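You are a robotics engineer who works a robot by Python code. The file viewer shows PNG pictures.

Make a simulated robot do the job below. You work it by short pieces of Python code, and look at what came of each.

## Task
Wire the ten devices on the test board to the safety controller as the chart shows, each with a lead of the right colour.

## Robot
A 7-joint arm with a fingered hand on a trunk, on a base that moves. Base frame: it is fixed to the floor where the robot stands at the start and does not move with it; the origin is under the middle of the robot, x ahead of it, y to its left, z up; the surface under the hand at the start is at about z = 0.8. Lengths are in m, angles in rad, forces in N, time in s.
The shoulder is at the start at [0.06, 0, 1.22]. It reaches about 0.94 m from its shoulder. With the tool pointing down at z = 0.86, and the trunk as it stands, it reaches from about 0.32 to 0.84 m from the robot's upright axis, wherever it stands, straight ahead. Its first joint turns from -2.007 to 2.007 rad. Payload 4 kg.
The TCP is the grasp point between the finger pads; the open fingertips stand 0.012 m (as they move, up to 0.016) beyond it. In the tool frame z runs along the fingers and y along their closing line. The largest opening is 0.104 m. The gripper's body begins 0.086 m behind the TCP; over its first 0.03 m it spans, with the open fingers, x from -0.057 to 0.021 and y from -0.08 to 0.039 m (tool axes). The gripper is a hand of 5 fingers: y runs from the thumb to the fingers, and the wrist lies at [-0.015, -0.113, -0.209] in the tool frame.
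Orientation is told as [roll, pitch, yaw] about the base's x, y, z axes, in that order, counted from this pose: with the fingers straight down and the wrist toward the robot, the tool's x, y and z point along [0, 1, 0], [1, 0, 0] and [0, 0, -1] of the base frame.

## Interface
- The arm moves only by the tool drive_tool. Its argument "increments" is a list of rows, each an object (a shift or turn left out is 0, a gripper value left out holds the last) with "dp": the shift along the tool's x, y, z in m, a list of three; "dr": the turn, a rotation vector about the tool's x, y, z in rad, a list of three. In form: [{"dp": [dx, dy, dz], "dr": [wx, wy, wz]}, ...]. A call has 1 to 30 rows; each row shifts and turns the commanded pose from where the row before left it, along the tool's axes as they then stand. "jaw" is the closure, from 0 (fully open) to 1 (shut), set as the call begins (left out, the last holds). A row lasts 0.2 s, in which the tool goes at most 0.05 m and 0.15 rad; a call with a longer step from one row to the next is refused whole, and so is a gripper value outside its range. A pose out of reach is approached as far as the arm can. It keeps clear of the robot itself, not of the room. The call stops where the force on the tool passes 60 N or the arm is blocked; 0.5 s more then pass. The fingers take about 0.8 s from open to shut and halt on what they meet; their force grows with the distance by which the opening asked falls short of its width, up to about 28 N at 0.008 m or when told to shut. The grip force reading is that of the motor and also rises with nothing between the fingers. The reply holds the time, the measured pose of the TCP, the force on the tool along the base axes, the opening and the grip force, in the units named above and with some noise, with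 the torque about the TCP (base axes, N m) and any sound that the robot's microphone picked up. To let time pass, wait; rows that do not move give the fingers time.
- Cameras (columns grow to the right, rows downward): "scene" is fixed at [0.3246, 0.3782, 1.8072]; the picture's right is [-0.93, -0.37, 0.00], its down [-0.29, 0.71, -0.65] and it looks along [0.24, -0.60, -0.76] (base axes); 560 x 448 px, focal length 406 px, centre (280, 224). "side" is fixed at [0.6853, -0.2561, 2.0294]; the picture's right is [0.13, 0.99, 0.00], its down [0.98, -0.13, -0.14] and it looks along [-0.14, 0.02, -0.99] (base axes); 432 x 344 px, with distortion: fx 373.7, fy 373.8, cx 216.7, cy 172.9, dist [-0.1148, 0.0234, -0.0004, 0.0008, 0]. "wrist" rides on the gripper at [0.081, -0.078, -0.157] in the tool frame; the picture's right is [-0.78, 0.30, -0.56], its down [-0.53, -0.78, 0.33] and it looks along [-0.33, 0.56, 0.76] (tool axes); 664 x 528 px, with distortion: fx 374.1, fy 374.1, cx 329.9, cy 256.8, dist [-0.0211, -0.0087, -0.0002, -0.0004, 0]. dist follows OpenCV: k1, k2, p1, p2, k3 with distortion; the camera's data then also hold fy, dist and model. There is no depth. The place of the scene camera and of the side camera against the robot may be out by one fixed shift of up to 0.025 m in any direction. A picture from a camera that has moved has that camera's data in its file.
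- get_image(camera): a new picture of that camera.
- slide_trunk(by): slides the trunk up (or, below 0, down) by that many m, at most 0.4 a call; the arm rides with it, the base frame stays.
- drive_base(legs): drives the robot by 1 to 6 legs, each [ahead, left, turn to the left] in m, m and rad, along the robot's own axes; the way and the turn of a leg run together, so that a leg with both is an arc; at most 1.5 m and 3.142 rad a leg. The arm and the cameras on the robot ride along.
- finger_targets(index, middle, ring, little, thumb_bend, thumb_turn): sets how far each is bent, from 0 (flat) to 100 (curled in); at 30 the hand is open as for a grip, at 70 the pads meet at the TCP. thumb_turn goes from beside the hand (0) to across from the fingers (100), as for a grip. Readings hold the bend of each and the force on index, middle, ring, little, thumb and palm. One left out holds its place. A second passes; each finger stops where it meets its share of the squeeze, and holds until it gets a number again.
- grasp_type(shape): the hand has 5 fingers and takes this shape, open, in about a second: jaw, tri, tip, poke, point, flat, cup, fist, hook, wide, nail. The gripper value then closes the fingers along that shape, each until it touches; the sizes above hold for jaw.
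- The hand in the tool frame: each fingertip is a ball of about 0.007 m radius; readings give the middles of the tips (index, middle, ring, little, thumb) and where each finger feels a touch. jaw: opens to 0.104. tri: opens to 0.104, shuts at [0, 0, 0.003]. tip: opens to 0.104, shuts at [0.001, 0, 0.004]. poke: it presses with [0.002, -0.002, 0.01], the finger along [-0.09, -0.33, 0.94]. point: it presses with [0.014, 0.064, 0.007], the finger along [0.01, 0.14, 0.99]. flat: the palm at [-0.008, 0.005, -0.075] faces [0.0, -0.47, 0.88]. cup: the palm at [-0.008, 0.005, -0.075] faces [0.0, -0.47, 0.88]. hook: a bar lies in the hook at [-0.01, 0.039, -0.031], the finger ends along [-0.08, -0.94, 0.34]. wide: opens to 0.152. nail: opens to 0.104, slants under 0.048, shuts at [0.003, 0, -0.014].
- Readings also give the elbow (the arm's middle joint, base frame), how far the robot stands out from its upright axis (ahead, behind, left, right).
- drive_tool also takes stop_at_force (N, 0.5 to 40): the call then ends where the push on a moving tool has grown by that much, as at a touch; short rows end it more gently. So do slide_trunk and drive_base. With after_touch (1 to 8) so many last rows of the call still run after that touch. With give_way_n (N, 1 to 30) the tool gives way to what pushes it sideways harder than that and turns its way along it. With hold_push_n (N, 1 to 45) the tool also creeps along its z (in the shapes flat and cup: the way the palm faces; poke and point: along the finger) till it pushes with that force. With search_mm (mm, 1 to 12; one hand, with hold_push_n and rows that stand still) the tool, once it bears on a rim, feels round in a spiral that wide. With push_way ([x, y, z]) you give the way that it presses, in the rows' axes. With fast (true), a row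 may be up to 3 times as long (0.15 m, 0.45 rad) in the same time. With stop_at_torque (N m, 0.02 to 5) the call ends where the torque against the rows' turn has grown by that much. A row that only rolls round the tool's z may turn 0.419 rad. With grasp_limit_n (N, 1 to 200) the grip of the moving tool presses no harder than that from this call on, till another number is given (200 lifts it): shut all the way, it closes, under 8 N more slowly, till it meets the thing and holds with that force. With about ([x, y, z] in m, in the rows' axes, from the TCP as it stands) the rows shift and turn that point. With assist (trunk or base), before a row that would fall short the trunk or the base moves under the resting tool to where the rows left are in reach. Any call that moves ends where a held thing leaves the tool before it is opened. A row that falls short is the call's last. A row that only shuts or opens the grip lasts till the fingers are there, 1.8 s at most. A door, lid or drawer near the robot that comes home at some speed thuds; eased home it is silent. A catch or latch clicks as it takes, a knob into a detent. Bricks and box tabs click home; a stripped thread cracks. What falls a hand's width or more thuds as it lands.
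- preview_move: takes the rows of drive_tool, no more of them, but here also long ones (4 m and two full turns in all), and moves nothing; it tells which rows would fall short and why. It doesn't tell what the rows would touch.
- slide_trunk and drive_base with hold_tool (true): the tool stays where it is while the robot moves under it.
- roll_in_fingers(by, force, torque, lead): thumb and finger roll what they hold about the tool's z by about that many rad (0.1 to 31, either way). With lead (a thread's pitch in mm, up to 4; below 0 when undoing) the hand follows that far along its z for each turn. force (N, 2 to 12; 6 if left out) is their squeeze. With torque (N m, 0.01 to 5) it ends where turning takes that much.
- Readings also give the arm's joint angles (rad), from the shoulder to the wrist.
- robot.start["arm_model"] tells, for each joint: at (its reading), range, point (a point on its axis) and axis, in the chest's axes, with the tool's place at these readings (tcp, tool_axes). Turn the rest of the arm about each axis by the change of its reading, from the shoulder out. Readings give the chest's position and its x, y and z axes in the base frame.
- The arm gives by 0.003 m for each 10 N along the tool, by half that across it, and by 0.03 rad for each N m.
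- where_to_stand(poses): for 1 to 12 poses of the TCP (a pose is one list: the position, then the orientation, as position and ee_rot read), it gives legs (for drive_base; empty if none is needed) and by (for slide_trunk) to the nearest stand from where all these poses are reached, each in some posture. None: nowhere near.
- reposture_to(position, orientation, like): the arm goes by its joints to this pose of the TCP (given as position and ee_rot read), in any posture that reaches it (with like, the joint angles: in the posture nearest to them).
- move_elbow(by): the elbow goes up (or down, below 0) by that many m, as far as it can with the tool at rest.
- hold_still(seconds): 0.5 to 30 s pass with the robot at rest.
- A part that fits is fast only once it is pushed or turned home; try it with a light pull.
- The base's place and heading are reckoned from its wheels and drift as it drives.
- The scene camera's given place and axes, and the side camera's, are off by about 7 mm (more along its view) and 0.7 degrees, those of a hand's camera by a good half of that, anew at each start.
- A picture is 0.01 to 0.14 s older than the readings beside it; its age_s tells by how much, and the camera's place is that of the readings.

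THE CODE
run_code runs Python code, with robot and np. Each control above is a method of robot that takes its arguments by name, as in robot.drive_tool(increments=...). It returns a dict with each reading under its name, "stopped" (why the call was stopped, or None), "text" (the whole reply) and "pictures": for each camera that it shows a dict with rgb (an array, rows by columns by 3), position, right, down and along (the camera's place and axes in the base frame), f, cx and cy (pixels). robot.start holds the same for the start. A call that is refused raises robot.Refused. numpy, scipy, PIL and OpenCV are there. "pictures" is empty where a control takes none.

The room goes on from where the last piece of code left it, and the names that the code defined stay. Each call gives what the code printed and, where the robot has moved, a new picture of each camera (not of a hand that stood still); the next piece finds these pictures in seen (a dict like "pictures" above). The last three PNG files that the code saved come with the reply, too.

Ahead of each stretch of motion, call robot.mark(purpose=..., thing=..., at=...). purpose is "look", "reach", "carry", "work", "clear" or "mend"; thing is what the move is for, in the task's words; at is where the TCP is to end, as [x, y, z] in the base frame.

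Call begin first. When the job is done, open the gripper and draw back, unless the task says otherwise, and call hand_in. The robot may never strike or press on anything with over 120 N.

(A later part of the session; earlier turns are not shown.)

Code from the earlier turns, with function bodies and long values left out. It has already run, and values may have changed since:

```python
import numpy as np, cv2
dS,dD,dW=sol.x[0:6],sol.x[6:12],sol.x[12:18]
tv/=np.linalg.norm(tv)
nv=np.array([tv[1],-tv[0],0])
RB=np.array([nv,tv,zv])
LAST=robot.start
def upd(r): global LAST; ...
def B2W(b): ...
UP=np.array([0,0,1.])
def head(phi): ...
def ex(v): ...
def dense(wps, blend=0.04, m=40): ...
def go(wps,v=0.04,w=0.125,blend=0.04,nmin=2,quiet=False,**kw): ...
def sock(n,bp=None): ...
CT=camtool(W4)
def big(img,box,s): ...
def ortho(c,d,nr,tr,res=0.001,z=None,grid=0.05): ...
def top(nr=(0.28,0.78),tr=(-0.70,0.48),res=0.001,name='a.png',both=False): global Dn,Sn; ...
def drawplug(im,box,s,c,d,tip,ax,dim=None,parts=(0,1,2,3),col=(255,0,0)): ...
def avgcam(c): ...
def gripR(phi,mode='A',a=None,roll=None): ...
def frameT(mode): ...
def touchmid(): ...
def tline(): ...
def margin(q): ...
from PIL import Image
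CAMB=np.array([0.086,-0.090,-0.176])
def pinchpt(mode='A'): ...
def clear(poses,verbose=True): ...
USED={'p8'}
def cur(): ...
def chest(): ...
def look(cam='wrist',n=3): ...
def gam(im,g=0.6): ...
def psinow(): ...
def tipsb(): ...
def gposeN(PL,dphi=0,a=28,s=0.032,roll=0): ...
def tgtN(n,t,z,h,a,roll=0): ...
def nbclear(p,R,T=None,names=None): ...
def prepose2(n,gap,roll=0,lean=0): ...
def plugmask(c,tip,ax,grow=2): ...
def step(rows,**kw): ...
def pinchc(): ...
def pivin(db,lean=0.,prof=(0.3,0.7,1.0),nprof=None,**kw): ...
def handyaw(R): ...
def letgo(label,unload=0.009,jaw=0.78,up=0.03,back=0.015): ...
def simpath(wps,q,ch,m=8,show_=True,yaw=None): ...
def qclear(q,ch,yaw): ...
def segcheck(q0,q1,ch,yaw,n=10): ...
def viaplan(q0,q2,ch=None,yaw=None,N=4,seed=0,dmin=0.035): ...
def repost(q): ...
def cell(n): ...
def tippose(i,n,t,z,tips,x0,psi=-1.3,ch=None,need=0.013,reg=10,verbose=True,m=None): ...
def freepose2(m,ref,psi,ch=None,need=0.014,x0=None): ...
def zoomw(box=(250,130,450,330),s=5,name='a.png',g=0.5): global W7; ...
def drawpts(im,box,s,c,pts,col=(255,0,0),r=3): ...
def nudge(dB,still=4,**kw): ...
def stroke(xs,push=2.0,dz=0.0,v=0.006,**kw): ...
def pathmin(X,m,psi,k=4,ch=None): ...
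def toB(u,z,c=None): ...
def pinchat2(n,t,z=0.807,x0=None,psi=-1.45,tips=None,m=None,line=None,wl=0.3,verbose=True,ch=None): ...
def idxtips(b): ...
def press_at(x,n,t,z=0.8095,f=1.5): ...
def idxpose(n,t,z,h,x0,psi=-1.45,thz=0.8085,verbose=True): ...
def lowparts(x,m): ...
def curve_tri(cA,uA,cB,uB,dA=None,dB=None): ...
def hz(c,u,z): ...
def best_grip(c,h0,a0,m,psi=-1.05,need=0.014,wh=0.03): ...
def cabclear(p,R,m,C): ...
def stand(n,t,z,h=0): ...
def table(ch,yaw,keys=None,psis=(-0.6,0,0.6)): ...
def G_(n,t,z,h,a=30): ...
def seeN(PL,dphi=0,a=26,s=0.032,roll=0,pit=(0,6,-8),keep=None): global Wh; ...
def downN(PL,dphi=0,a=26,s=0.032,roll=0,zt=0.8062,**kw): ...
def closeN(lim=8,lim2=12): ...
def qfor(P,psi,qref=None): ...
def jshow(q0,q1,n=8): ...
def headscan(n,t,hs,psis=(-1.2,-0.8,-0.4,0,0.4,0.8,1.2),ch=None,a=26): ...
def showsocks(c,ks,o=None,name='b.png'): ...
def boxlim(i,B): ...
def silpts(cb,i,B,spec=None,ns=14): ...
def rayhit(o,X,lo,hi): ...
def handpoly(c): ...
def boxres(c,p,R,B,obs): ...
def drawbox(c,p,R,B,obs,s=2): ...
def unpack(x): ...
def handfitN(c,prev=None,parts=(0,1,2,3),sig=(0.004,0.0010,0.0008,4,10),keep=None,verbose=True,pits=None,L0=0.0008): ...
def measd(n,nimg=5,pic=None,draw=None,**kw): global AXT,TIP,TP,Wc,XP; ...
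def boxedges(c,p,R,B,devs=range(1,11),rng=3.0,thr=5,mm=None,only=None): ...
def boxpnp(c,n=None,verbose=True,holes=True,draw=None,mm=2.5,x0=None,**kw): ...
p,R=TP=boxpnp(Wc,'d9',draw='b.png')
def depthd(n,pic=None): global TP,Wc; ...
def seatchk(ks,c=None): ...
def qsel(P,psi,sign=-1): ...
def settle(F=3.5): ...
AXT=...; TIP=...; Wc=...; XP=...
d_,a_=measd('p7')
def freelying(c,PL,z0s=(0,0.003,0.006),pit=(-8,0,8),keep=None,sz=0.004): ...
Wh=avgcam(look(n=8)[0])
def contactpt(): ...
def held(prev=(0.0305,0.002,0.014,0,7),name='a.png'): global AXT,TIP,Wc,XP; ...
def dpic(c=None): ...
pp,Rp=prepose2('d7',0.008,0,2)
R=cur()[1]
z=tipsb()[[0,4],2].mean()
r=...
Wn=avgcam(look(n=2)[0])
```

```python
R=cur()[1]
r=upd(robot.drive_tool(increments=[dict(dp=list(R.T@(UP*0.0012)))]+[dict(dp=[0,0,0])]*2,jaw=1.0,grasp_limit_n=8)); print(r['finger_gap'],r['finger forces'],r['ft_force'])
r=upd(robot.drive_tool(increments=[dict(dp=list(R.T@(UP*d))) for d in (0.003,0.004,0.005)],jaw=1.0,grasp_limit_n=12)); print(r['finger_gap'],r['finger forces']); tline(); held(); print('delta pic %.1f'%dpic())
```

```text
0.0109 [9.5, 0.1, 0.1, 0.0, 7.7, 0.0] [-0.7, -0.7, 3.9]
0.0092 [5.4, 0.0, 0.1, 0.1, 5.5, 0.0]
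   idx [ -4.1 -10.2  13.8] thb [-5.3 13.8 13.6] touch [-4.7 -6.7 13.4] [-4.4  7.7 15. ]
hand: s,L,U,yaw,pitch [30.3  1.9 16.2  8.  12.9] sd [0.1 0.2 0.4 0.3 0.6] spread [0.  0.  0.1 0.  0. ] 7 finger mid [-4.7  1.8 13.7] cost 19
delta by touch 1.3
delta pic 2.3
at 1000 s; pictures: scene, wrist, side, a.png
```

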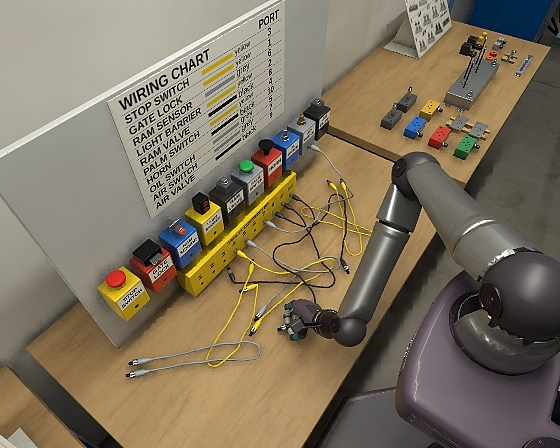

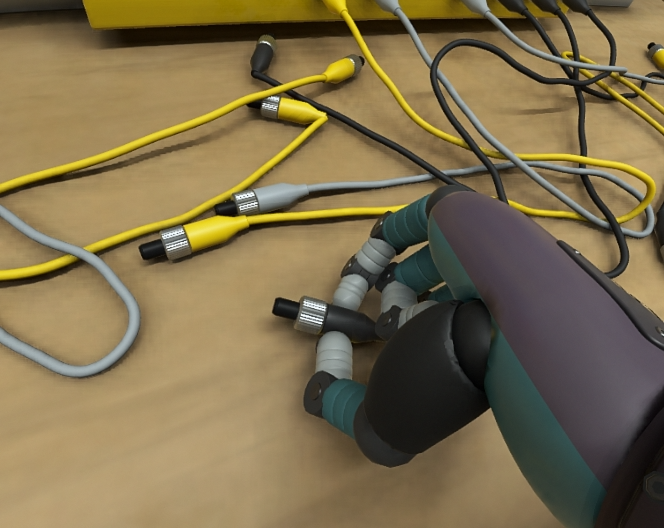

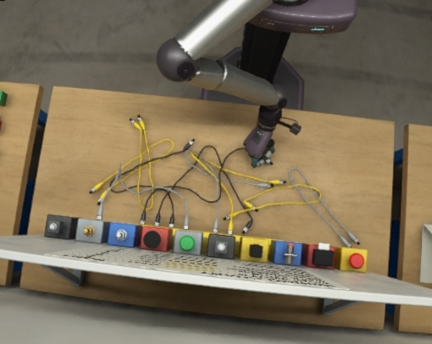

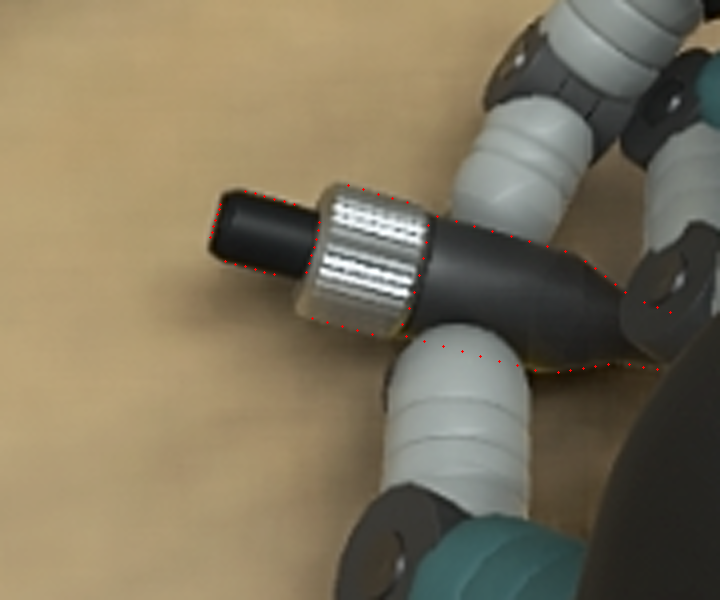

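```python
def preposeD(n,gap,leanmin=27,upmax=8,yawfrac=0.7,roll=0,hy=None):
    # hand leaning at least leanmin, plug at most upmax nose-up; returns the tool pose
    up=float(np.clip(leanmin-(33-XP[4]),0,upmax)); R=gripR(-yawfrac*XP[3]-1 if hy is None else hy,'A',33-XP[4]+up,roll)
    return sock(n)-gap*nv-R@TIP,R
def carryD(n,label,mids,gap=0.007,v=0.03,**kw):
    global d_,a_
    pp,Rp=preposeD(n,gap,**kw); wps=list(mids)+[(pp-0.05*nv+UP*0.006,Rp),(pp-0.012*nv,Rp),(pp,Rp)]
    D=dense([cur()]+wps,0.02,m=6); c1=min(clear([w_],False) for w_ in D[len(D)//4:]); c2=min(nbclear(*w_) for w_ in D); print('clear %.3f'%c1,'plugs',c2,'plug yaw/pitch',np.degrees(RB@Rp@AXT)[1:].round(1),'cam',(RB@(pp+Rp@CAMB)).round(3))
    q=simpath(wps,np.array(LAST['joint angles']),chest()[0],show_=False); print('end q',q.round(2))
    if c1<0.003 or c2[0]<0 or margin(q)<0.2: print('not moved'); return None
    robot.mark(purpose='carry',thing=label,at=[float(x) for x in pp])
    r=go(wps,v=v,blend=0.02); tline()
    if r['stopped'] or touchmid() is None: print('LOST or stopped'); return None
    d_,a_=measd(n); print('delta pic %.1f'%dpic()); return r
r=carryD('d7','black lead to the HORN',[tgtN(0.485,0.035,0.85,48,25),tgtN(0.53,-0.10,0.95,20,26)])
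```

```text
clear 0.038 plugs (116.6, 'index') plug yaw/pitch [1.3 6.9] cam [ 0.713 -0.16   1.164]
end q [ 0.89  1.53  1.    1.39  0.88 -1.2  -0.45]
rows 17 err mm [ 0.2 -1.   1.7] deg 0.39
TCP(board) [ 0.7056 -0.2511  0.9697] {'t': 1003.6, 'stopped': None, 'ft_force': [-0.4, -1.2, -0.8], 'finger_gap': 0.0092, 'grip_force': 5.5, 'joint angles': [0.888, 1.529, 0.995, 1.384, 0.883, -1.197, -0.454]}
   idx [ -4.1 -10.2  13.8] thb [-5.3 13.8 13.6] touch [-5.3 -7.1 14. ] [-5.3  7.9 13.4]
hand: s,L,U,yaw,pitch [30.4  1.6 15.4  8.7 16.5] sd [0.1 0.2 0.4 0.3 0.7] spread [0.  0.1 0.1 0.3 0.5] 3 finger mid [-4.7  1.8 13.7] cost 25
boxpnp n=123 score 108 holes {} shift [-0.1  0.2  0.7] mrad [-0.8  0.   1.1] sd [0.05 0.09 0.09]
socket - tip [ 6.7  0.7 -3.3] yaw/pitch [ 2.1 10.1] hand yaw -6.4 lean 26.7 cam 0.006
delta pic 1.9
at 1004 s; pictures: scene, wrist, side, a.png
```

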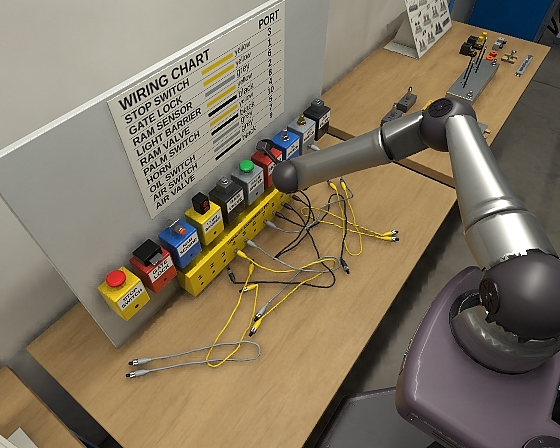

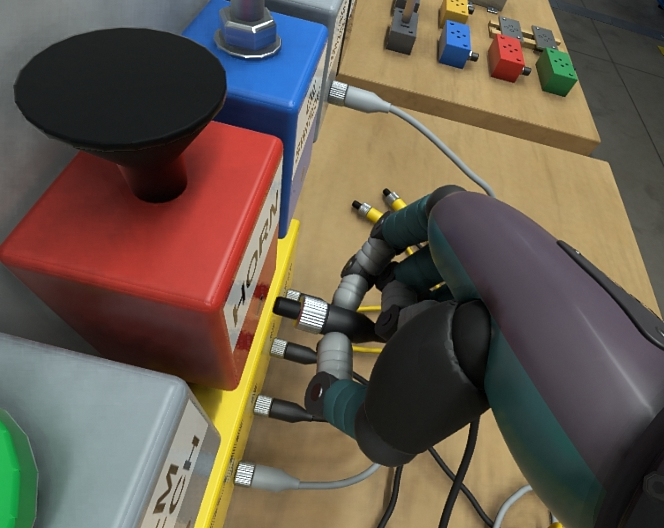

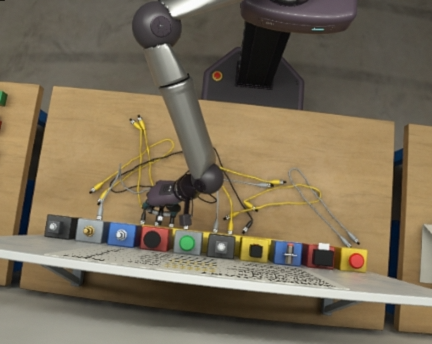

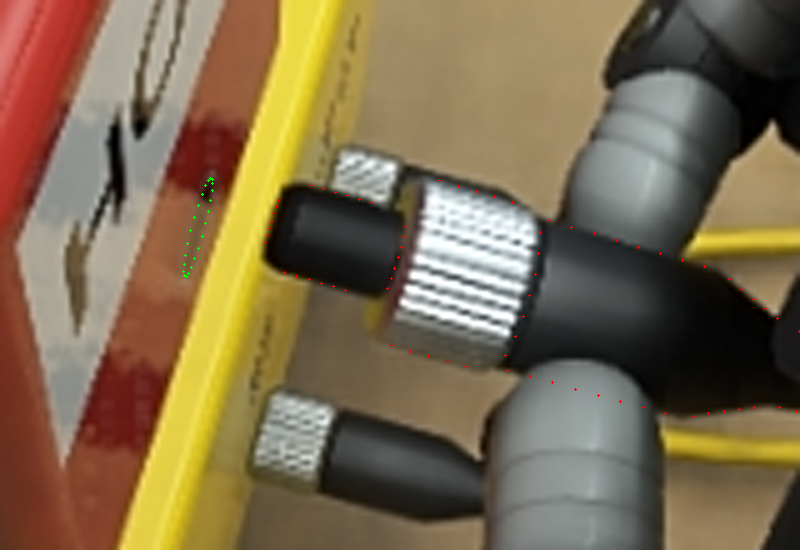

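```python
robot.mark(purpose='work',thing='black lead into the HORN',at=[float(x) for x in cur()[0]+B2W(d_+[0.011,0,0.004])])
r=step([[0.0012,d_[1]*0.7,d_[2]*0.6],[0.0013,d_[1]*0.3,d_[2]*0.4],[0.0015,0,0]]); d_,a_=measd('d7')
```

```text
adv [ 3.   1.7 -3.7] F [ 0.2 -0.4  0.6] grip 5.3 None HEARD None
   idx [ -4.1 -10.2  13.8] thb [-5.3 13.8 13.6] touch [-5.2 -6.7 13.5] [-4.9  8.3 13.5]
hand: s,L,U,yaw,pitch [30.3  1.7 15.6  7.8 14.4] sd [0.1 0.2 0.4 0.3 0.6] spread [0.  0.  0.1 0.1 0.2] 4 finger mid [-4.7  1.8 13.7] cost 25
boxpnp n=118 score 96 holes {} shift [ 0.1 -0.4 -0.1] mrad [-2.6 -0.6  2.1] sd [0.05 0.1  0.09]
socket - tip [ 3.1 -0.4  2.1] yaw/pitch [1.3 8.1] hand yaw -6.4 lean 26.8 cam 0.003
at 1005 s; pictures: scene, wrist, side, a.png
```

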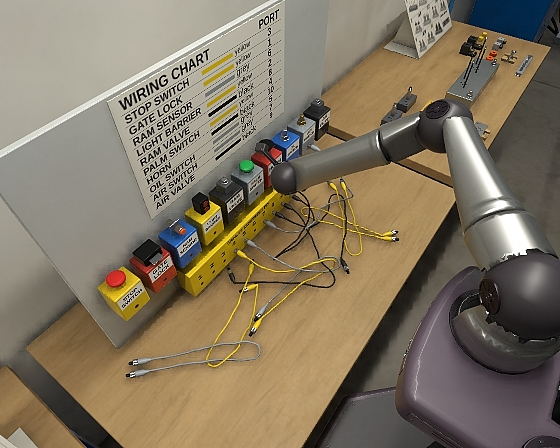

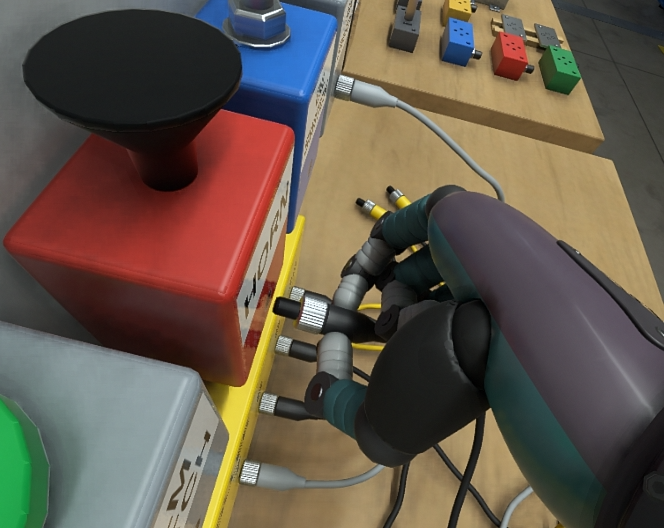

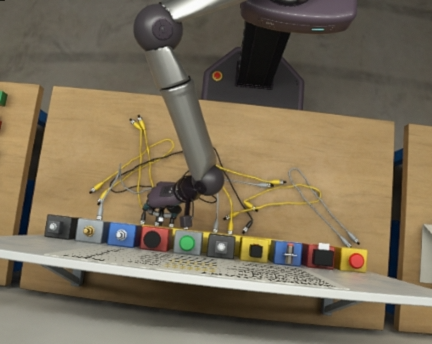

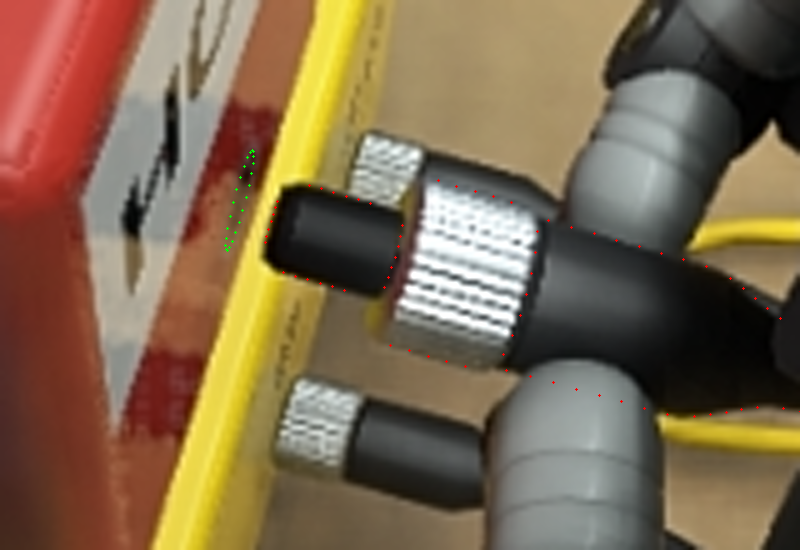

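```python
TIPk=TIP.copy()
r=step([[0.0006,-0.0006,0.0013],[0.0012,0,0.0001],[0.0018,0,0.0002],[0.0018,0,0.0002]])
xd,P_=depthd('d7'); print('tip by old fit',(RB@(sock('d7')-(TP[0]+TP[1]@TIPk))*1e3).round(1))
Image.fromarray(gam(big(Wc['rgb'],(250,280,330,340),10),0.7)).save('c.png')
```

```text
adv [5.1 0.5 1.4] F [-0.4  0.1  0.5] grip 5.3 None HEARD None
   idx [ -3.6 -11.8  12.8] thb [-5.5 13.  14.1] touch [-5.8 -7.3 14. ] [-5.7  8.1 13.8]
boxpnp n=117 score 97 holes {} shift [-0.1  0.8  0.1] mrad [-1.7  0.8  1.9] sd [0.05 0.11 0.09]
   pinch-socket [-28.7  -0.8  -7. ] | depth,yaw,pitch,t,z [-0.1  2.4 12.2  0.2  0.2] cost 10
tip by old fit [-1.6 -0.9  0.5]
at 1006 s; pictures: scene, wrist, side, a.png, c.png
```

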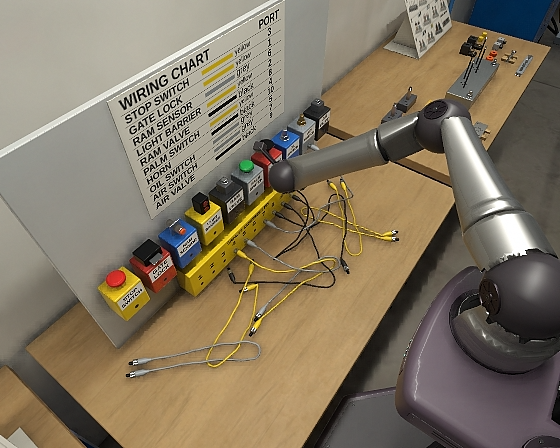

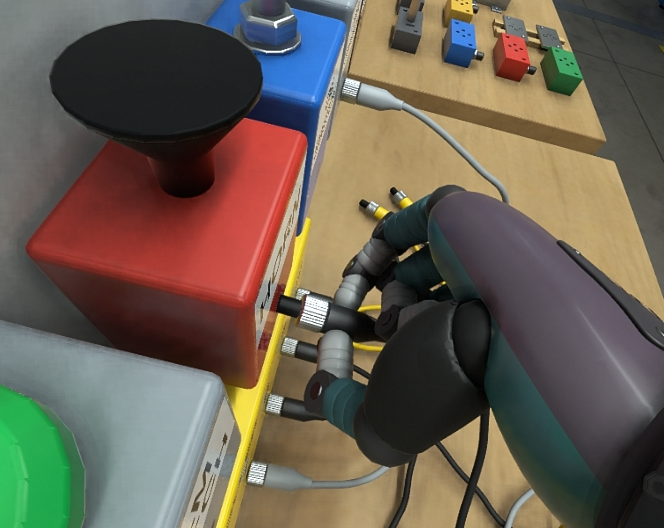

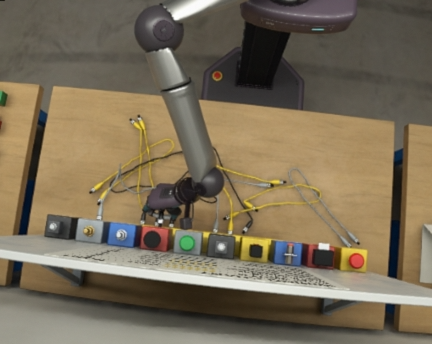

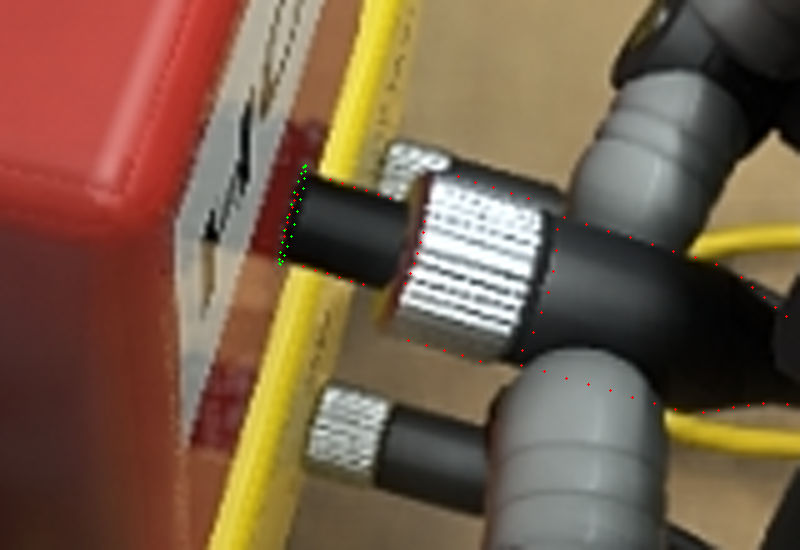

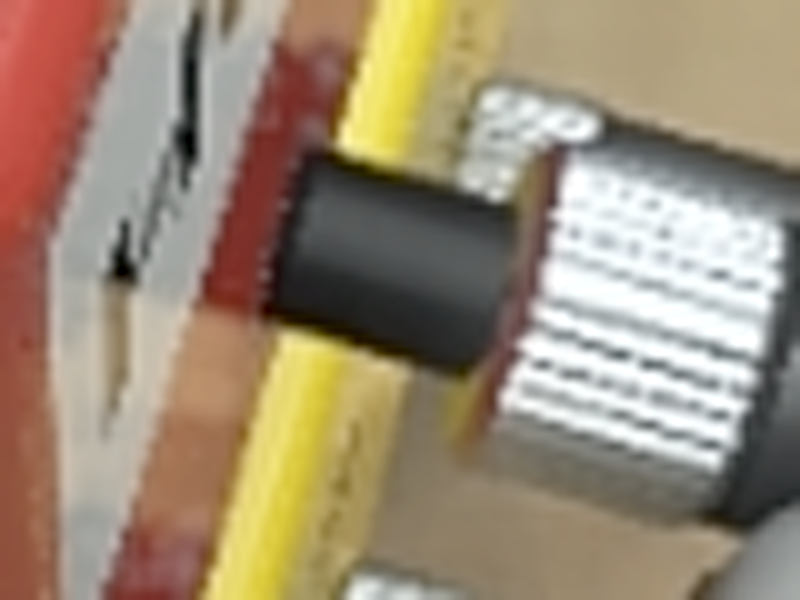

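```python
r=pivin([0.0045,0.0,0.0038],lean=0,prof=(0.3,0.65,0.9,1.0),nprof=(0.25,0.5,0.75,1.0),jaw=1.0,grasp_limit_n=12)
print(r['finger forces'])
if not r['stopped']: xd,P_=depthd('d7')
```

```text
pinch adv [ 4.9 -2.1  3.9] F [-5.2  0.  -0.7] grip 11.7 None HEARD None cam -0.007 (114.6, 'index')
   idx [ -4.1 -10.6  12.4] thb [-7.8 13.8 15. ] touch [-4.8 -7.3 13.3] [-5.6  8.9 13.8]
[9.8, 0.0, 0.0, 0.0, 10.6, 0.0]
boxpnp n=118 score 96 holes {} shift [-0.9  0.9  0.1] mrad [-1.7  0.3  0.9] sd [0.05 0.12 0.09]
   pinch-socket [-25.8  -1.3  -2.9] | depth,yaw,pitch,t,z [ 3.6  5.4  5.2 -0.1  0. ] cost 31
at 1008 s; pictures: scene, wrist, side, a.png
```

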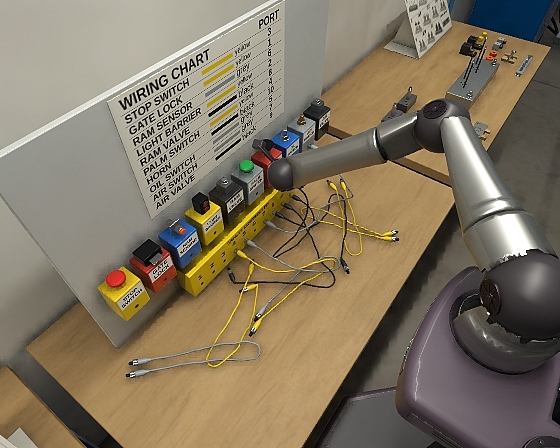

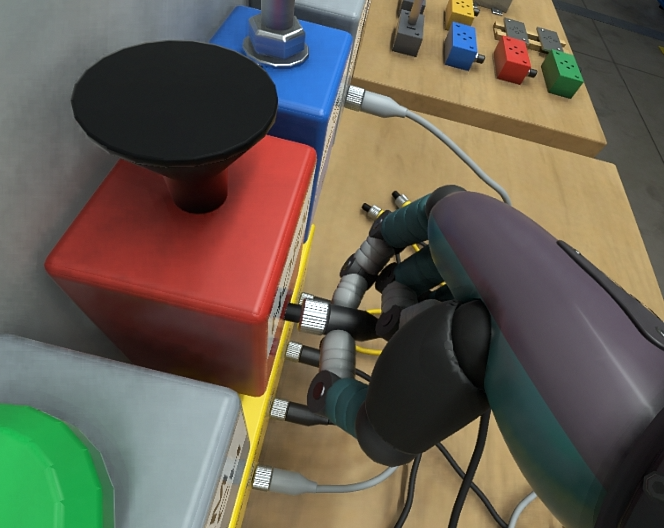

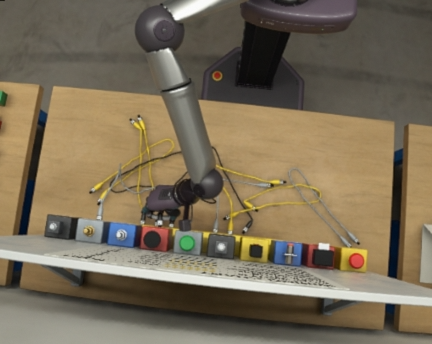

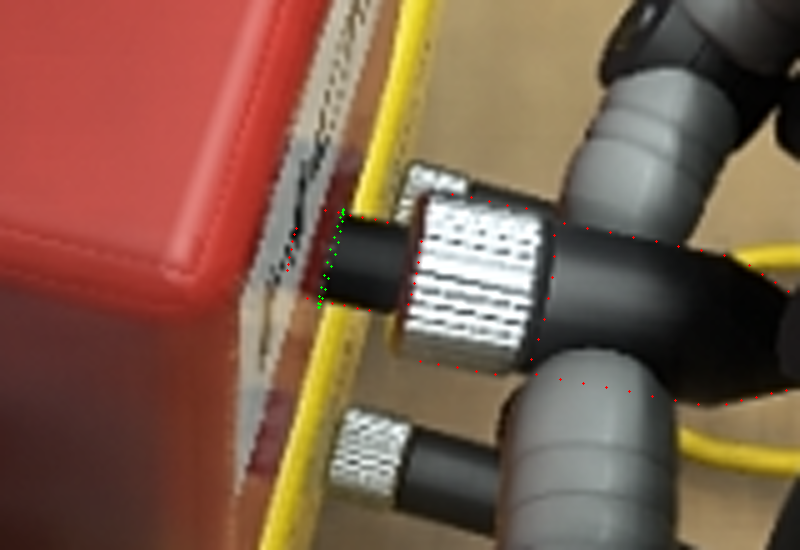

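```python
def homeD(xd,total=None,lim=13):
    L=0.026; dt=L*np.tan(np.radians(xd[1]))*0.8; dz=L*np.tan(np.radians(xd[2]))*0.85
    f=-(RB@np.array(LAST['ft_force']))[0]; total=total or (0.0105-xd[0])+(13-f)*0.0009
    rest=total-0.004; rows=[[0.0016,dt*0.55,dz*0.55],[0.0024,dt*0.45,dz*0.45]]+[[rest*k,0,0] for k in (0.3,0.28,0.24,0.18)]
    print('push %.1f mm, t %.1f z %.1f'%(total*1e3,dt*1e3,dz*1e3)); r=step(rows,jaw=1.0,grasp_limit_n=lim,stop_at_force=17); print(r['finger forces'])
    c=look(n=2)[0]; Image.fromarray(big(c['rgb'],(220,260,380,370),5)).save('a.png'); return r
r=homeD(xd)
```

```text
push 14.0 mm, t 1.9 z 2.0
adv [11.3  1.4  1.2] F [-12.4  -0.2  -0.5] grip 13.2 None HEARD snap
   idx [ -5.2 -10.6  13. ] thb [-9.5 11.2 14.1] touch [-4.9 -7.1 13.6] [-6.9  7.  13.6]
[11.4, 0.0, 0.1, 0.0, 12.2, 0.0]
at 1010 s; pictures: scene, wrist, side, a.png
```

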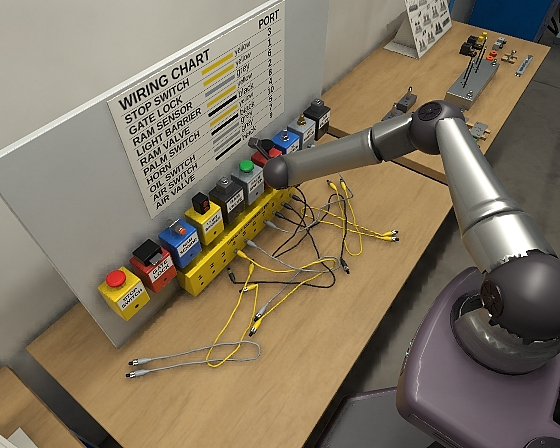

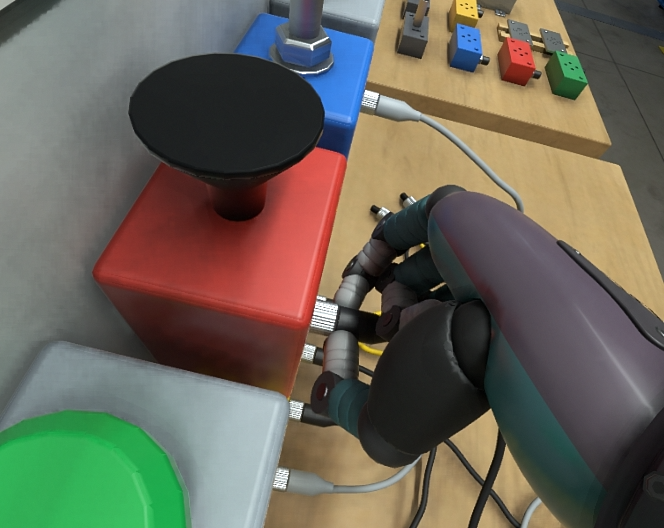

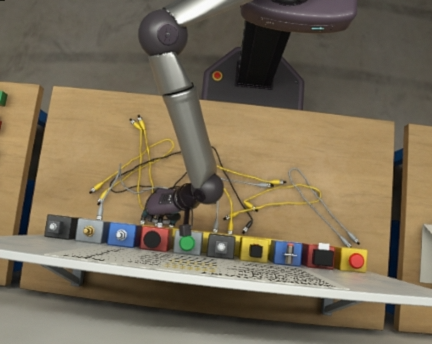

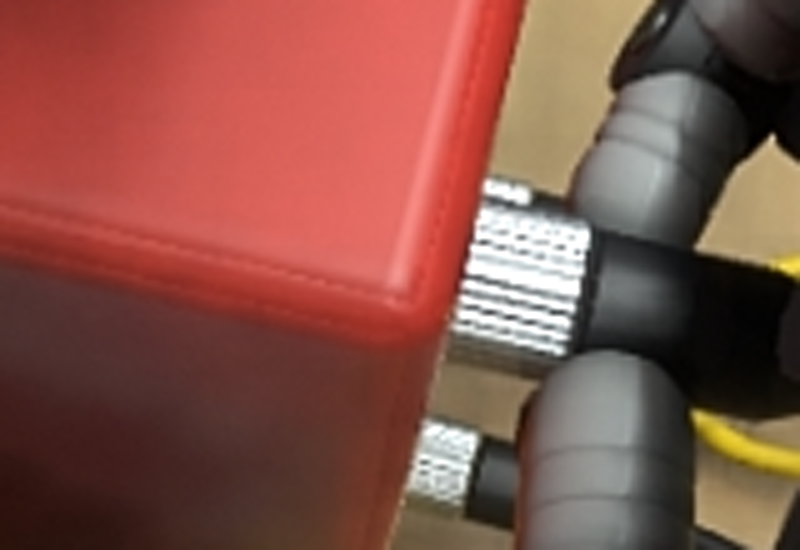

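```python
def leaveD(n,label,unload=0.007,back=0.07):
    USED.add(n); r=letgo(label,unload=unload,jaw=0.80); print(r['finger forces'],r['ft_force']); p,R=cur()
    r=go([(p+UP*0.026-nv*0.010,R),(p+UP*0.055-nv*back+tv*0.01,R)],v=0.025,blend=0.015); seatchk([n]); return r
r=leaveD('d7','black lead in the HORN'); top(both=True)
```

```text
[0.0, 1.9, 0.1, 0.0, 0.0, 0.0] [0.1, 1.2, 1.8]
rows 6 err mm [ 0.6  0.7 -0.7] deg 0.0
TCP(board) [ 0.6554 -0.2367  1.0277] {'t': 1014.2, 'stopped': None, 'ft_force': [0.1, 0.6, 0.4], 'finger_gap': 0.0202, 'grip_force': 0.1, 'joint angles': [1.009, 1.386, 1.047, 1.662, 0.922, -1.292, -0.398]}
boxpnp n=142 score 119 holes {'d6': [-0.5, 0.6], 'd8': [-0.2, -0.3]} shift [-0.3  0.2  0.6] mrad [-0.7  0.1  0.8] sd [0.1  0.06 0.19]
d7 depth,yaw,pitch,t,z [10.5 -1.7 -2.6  0.3 -0.1] cost -3
at 1014 s; pictures: scene, wrist, side, b.png, a.png
```

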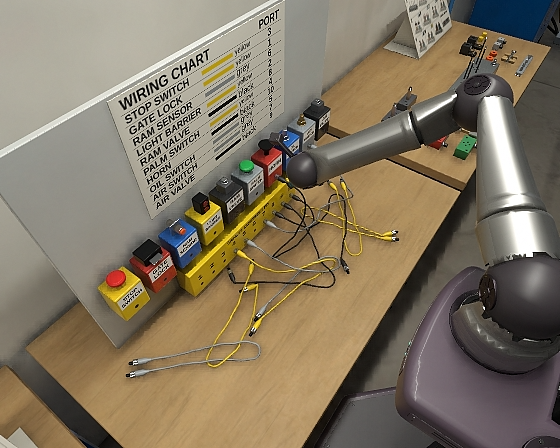

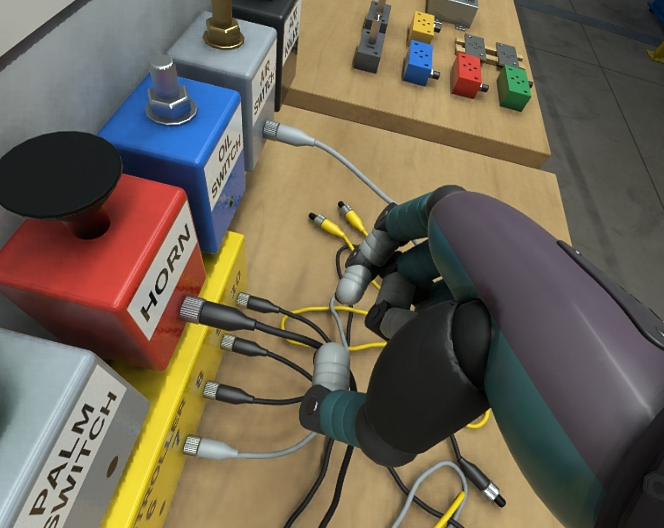

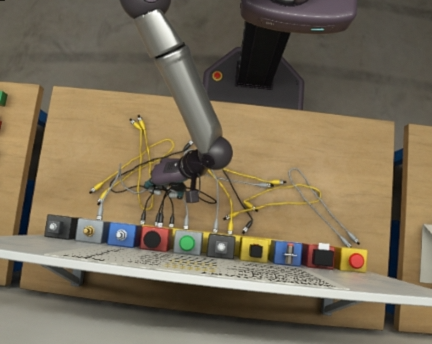

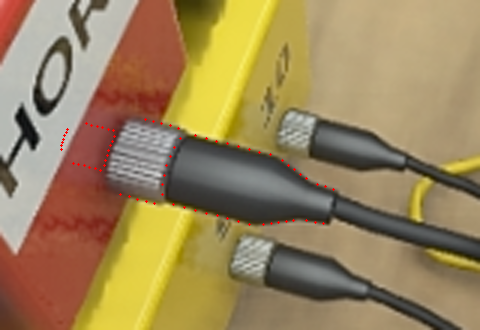

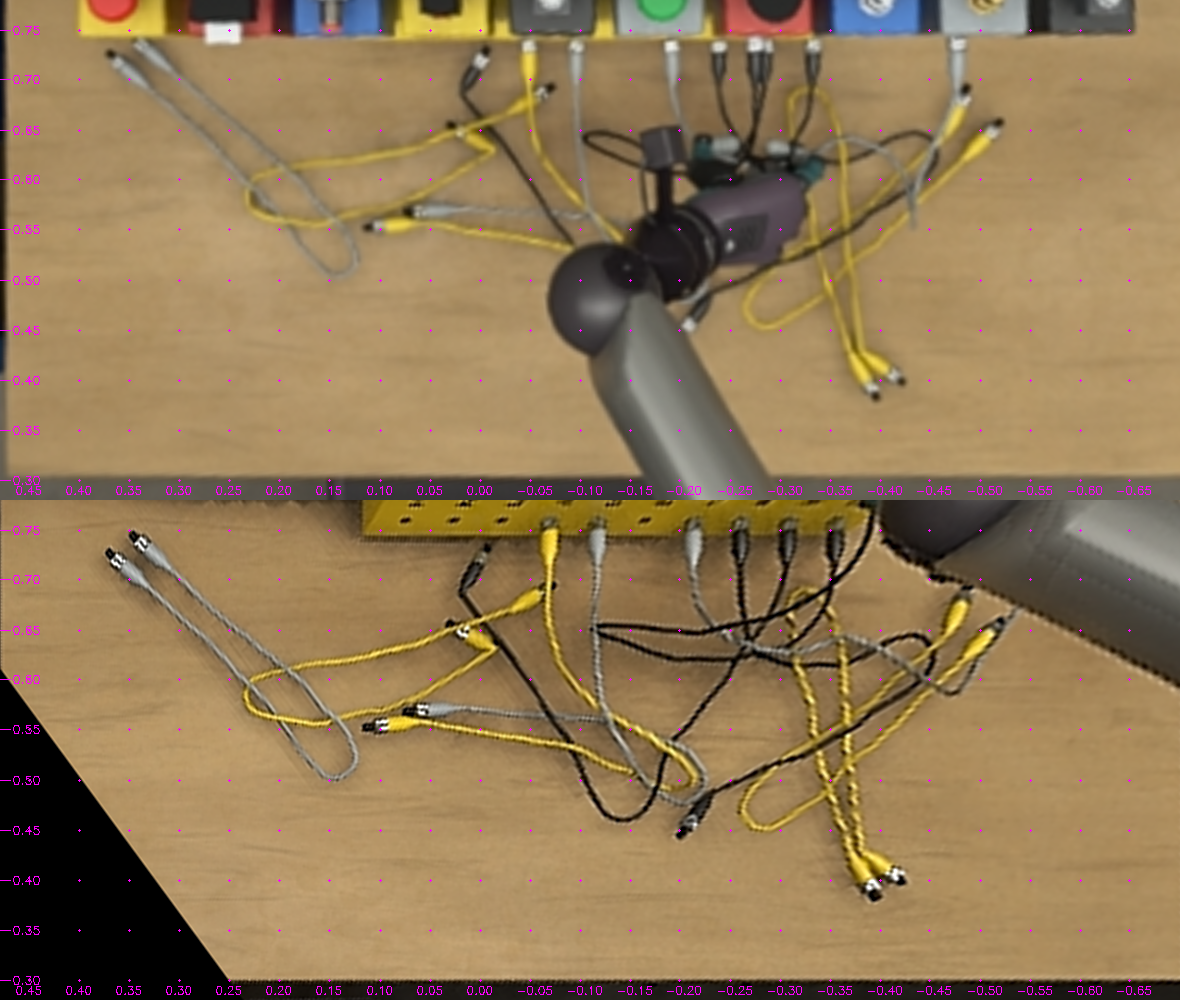

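```python
CHW,YW=chest(); q=np.array(LAST['joint angles']); print(psinow())
PY=np.array([0.555,0.117,93.]); g,R=gposeN(PY,-3,14); HV=(g+UP*0.045,R)
wps=[tgtN(0.58,-0.13,1.02,25,24),tgtN(0.54,0.03,0.92,70,18),HV]; simpath(wps+[(g,R)],q,CHW)
robot.mark(purpose='reach',thing='grey lead to the OIL SWITCH (yellow plug lies against it)',at=[float(x) for x in g])
r=go(wps,v=0.04,jaw=0.80,grasp_limit_n=8)
PY=seeN(PY,-3,14)
Image.fromarray(ortho(Wh,dW,(0.46,0.70),(-0.02,0.28),0.0003,z=0.805)).save('b.png')
```

```text
1.0700000000000003
0 [ 0.584 -0.129  1.006] [ 1.11  1.34  0.96  2.06  0.62 -1.1  -0.48] margin 0.60 step 0.06 E [ 0.27 -0.29  1.4 ] W [ 0.45 -0.07  1.19] arm/board 0.179 hand 0.099 chest 0.139
1 [0.542 0.032 0.906] [ 0.89  1.53  0.74  2.05  0.18 -0.86 -0.7 ] margin 0.56 step 0.07 E [ 0.34 -0.25  1.34] W [ 0.41 -0.    1.1 ] arm/board 0.269 hand 0.132 chest 0.121
2 [0.558 0.087 0.838] [ 0.7   1.63  0.66  1.82  0.07 -0.65 -0.83] margin 0.63 step 0.03 E [ 0.39 -0.21  1.3 ] W [0.44 0.02 1.04] arm/board 0.251 hand 0.067 chest 0.131
3 [0.558 0.087 0.793] [ 0.69  1.76  0.64  1.7  -0.01 -0.63 -0.82] margin 0.85 step 0.02 E [ 0.39 -0.2   1.26] W [0.44 0.02 0.99] arm/board 0.251 hand 0.022 chest 0.156
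rows 16 err mm [ 1.8 -0.1  0.3] deg 0.29
TCP(board) [0.5594 0.0865 0.8387] {'t': 1018.6, 'stopped': None, 'ft_force': [0.7, 0.2, -0.3], 'finger_gap': 0.0202, 'grip_force': 0.1, 'joint angles': [0.696, 1.625, 0.663, 1.822, 0.066, -0.649, -0.826]}
lying [ 5.5320e-01  1.1850e-01  9.6465e+01  7.5160e-01 -2.0000e-04] cost 30
shift [-1.8  1.5  3.5]
at 1019 s; pictures: scene, wrist, side, a.png, b.png
```

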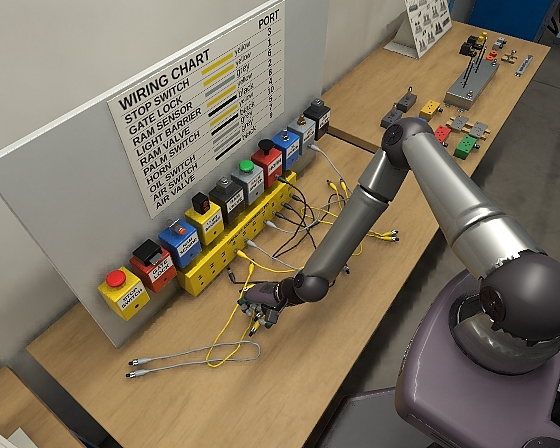

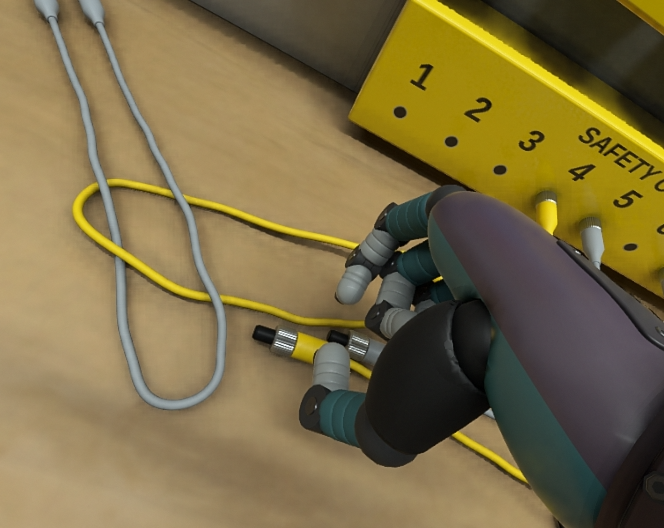

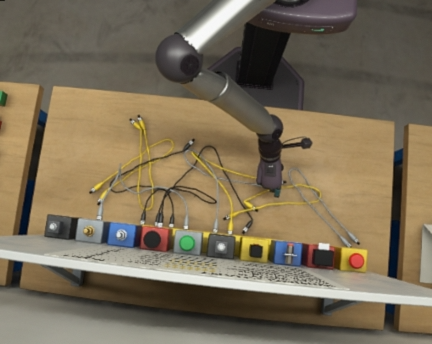

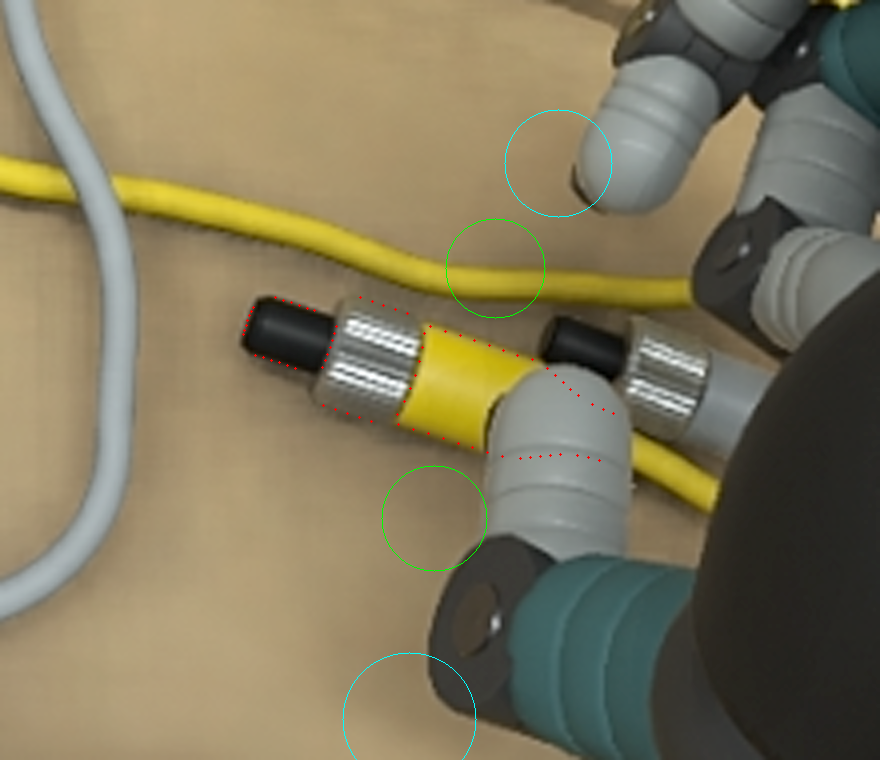

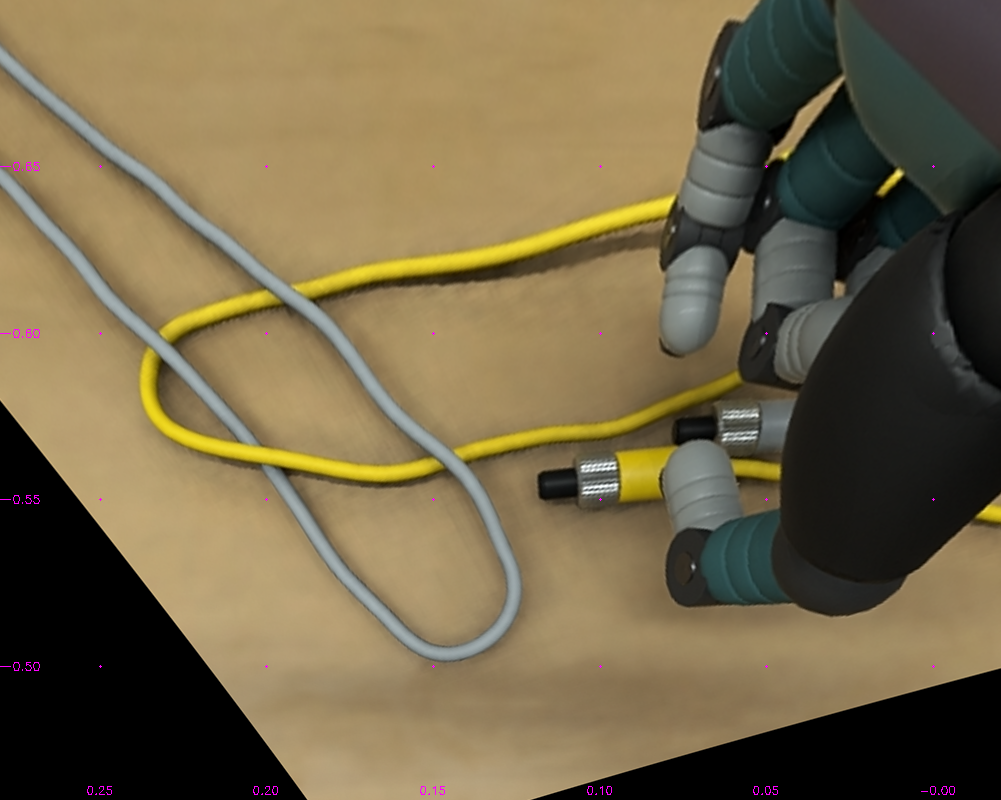

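```python
g,R=gposeN(PY,-3,14,s=0.030); off=cur()[0]-Wh['ap']; T=np.array(LAST['fingertips']); g=g+UP*(0.8137-((g+T[[0,4]]@R.T)[:,2].mean()))+off
g2=g+B2W([-0.060,-0.007,-0.002]); R2=ex(UP*np.radians(10))@R
robot.mark(purpose='work',thing='yellow plug: slide it off the grey plug',at=[float(x) for x in g2])
r=go([(g+UP*0.012,R),(g,R)],v=0.012,blend=0.004); print(r['ft_force'],r['finger forces'],tipsb()[[0,4]])
if not r['stopped'] and r['ft_force'][2]<4:
    r=go([(g+B2W([-0.02,-0.002,-0.0005]),R),(g2,R2)],v=0.012); print(r['ft_force'],r['finger forces'])
    Wn=avgcam(look(n=2)[0]); Image.fromarray(Wn['rgb']).save('b.png')
```

```text
rows 6 err mm [-0.7 -0.2 -1.1] deg 0.18
TCP(board) [0.5577 0.0896 0.7992] {'t': 1020.3, 'stopped': None, 'ft_force': [-0.7, 0.7, 0.2], 'finger_gap': 0.0202, 'grip_force': 0.0, 'joint angles': [0.684, 1.717, 0.635, 1.714, -0.028, -0.579, -0.824]}
[-0.7, 0.7, 0.2] [0.0, 0.0, 0.0, 0.1, 0.0, 0.1] [[0.5759 0.0902 0.813 ]
 [0.5388 0.0865 0.8139]]
rows 7 err mm [0.6 0.4 0.7] deg 0.18
TCP(board) [0.499  0.0832 0.799 ] {'t': 1022.1, 'stopped': None, 'ft_force': [0.7, -0.6, -0.8], 'finger_gap': 0.0212, 'grip_force': 0.1, 'joint angles': [0.794, 1.728, 0.572, 1.819, -0.225, -0.536, -0.866]}
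[0.7, -0.6, -0.8] [0.4, 0.0, 0.0, 0.1, 0.0, 0.1]
at 1022 s; pictures: scene, wrist, side, b.png
```

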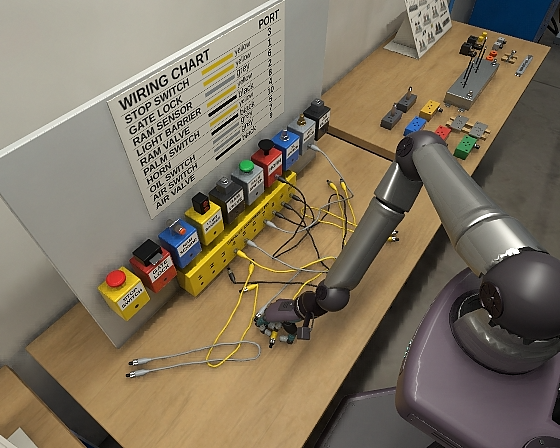

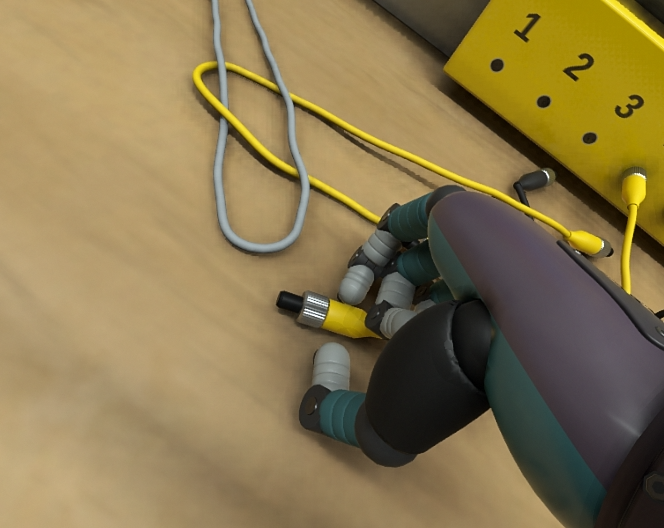

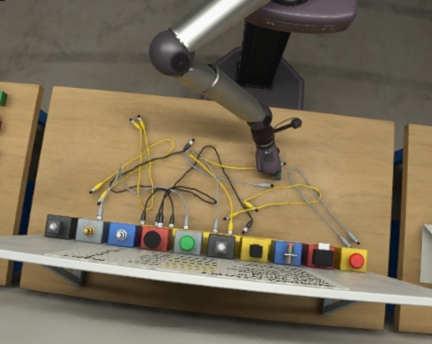

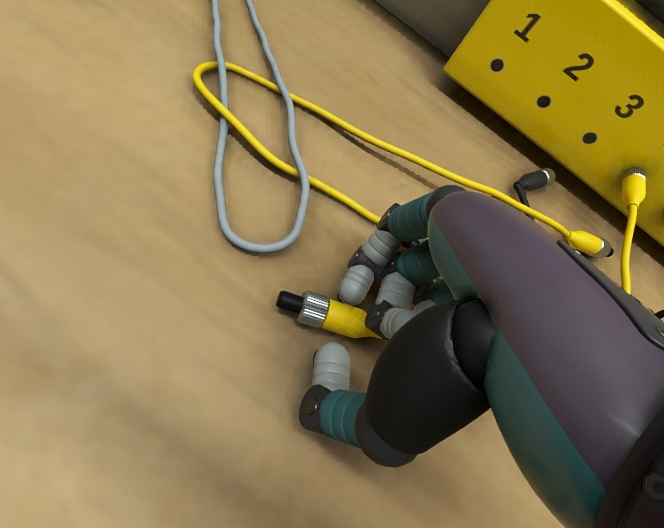

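```python
PL=np.array([0.570,0.077,93.]); g,R=gposeN(PL,0,25); p,R0=cur()
robot.mark(purpose='reach',thing='grey lead to the OIL SWITCH',at=[float(x) for x in g])
r=go([(p+UP*0.022-nv*0.002,R0),(g+UP*0.034-head(93)*0.004,R)],v=0.022,blend=0.012)
PL=seeN(PL,0,25); top(nr=(0.40,0.78),tr=(-0.30,0.42),res=0.0007,name='b.png')
```

```text
rows 7 err mm [ 0.   1.2 -0.2] deg 0.53
TCP(board) [0.5727 0.0466 0.8278] {'t': 1023.8, 'stopped': None, 'ft_force': [0.2, 0.6, 0.7], 'finger_gap': 0.0212, 'grip_force': 0.2, 'joint angles': [0.935, 1.717, 0.716, 1.677, -0.202, -0.265, -0.752]}
lying [5.7000e-01 7.8100e-02 9.3851e+01 6.0680e-01 1.0000e-04] cost 13
shift [-0.   1.1  0.9]
at 1024 s; pictures: scene, wrist, side, a.png, b.png
```

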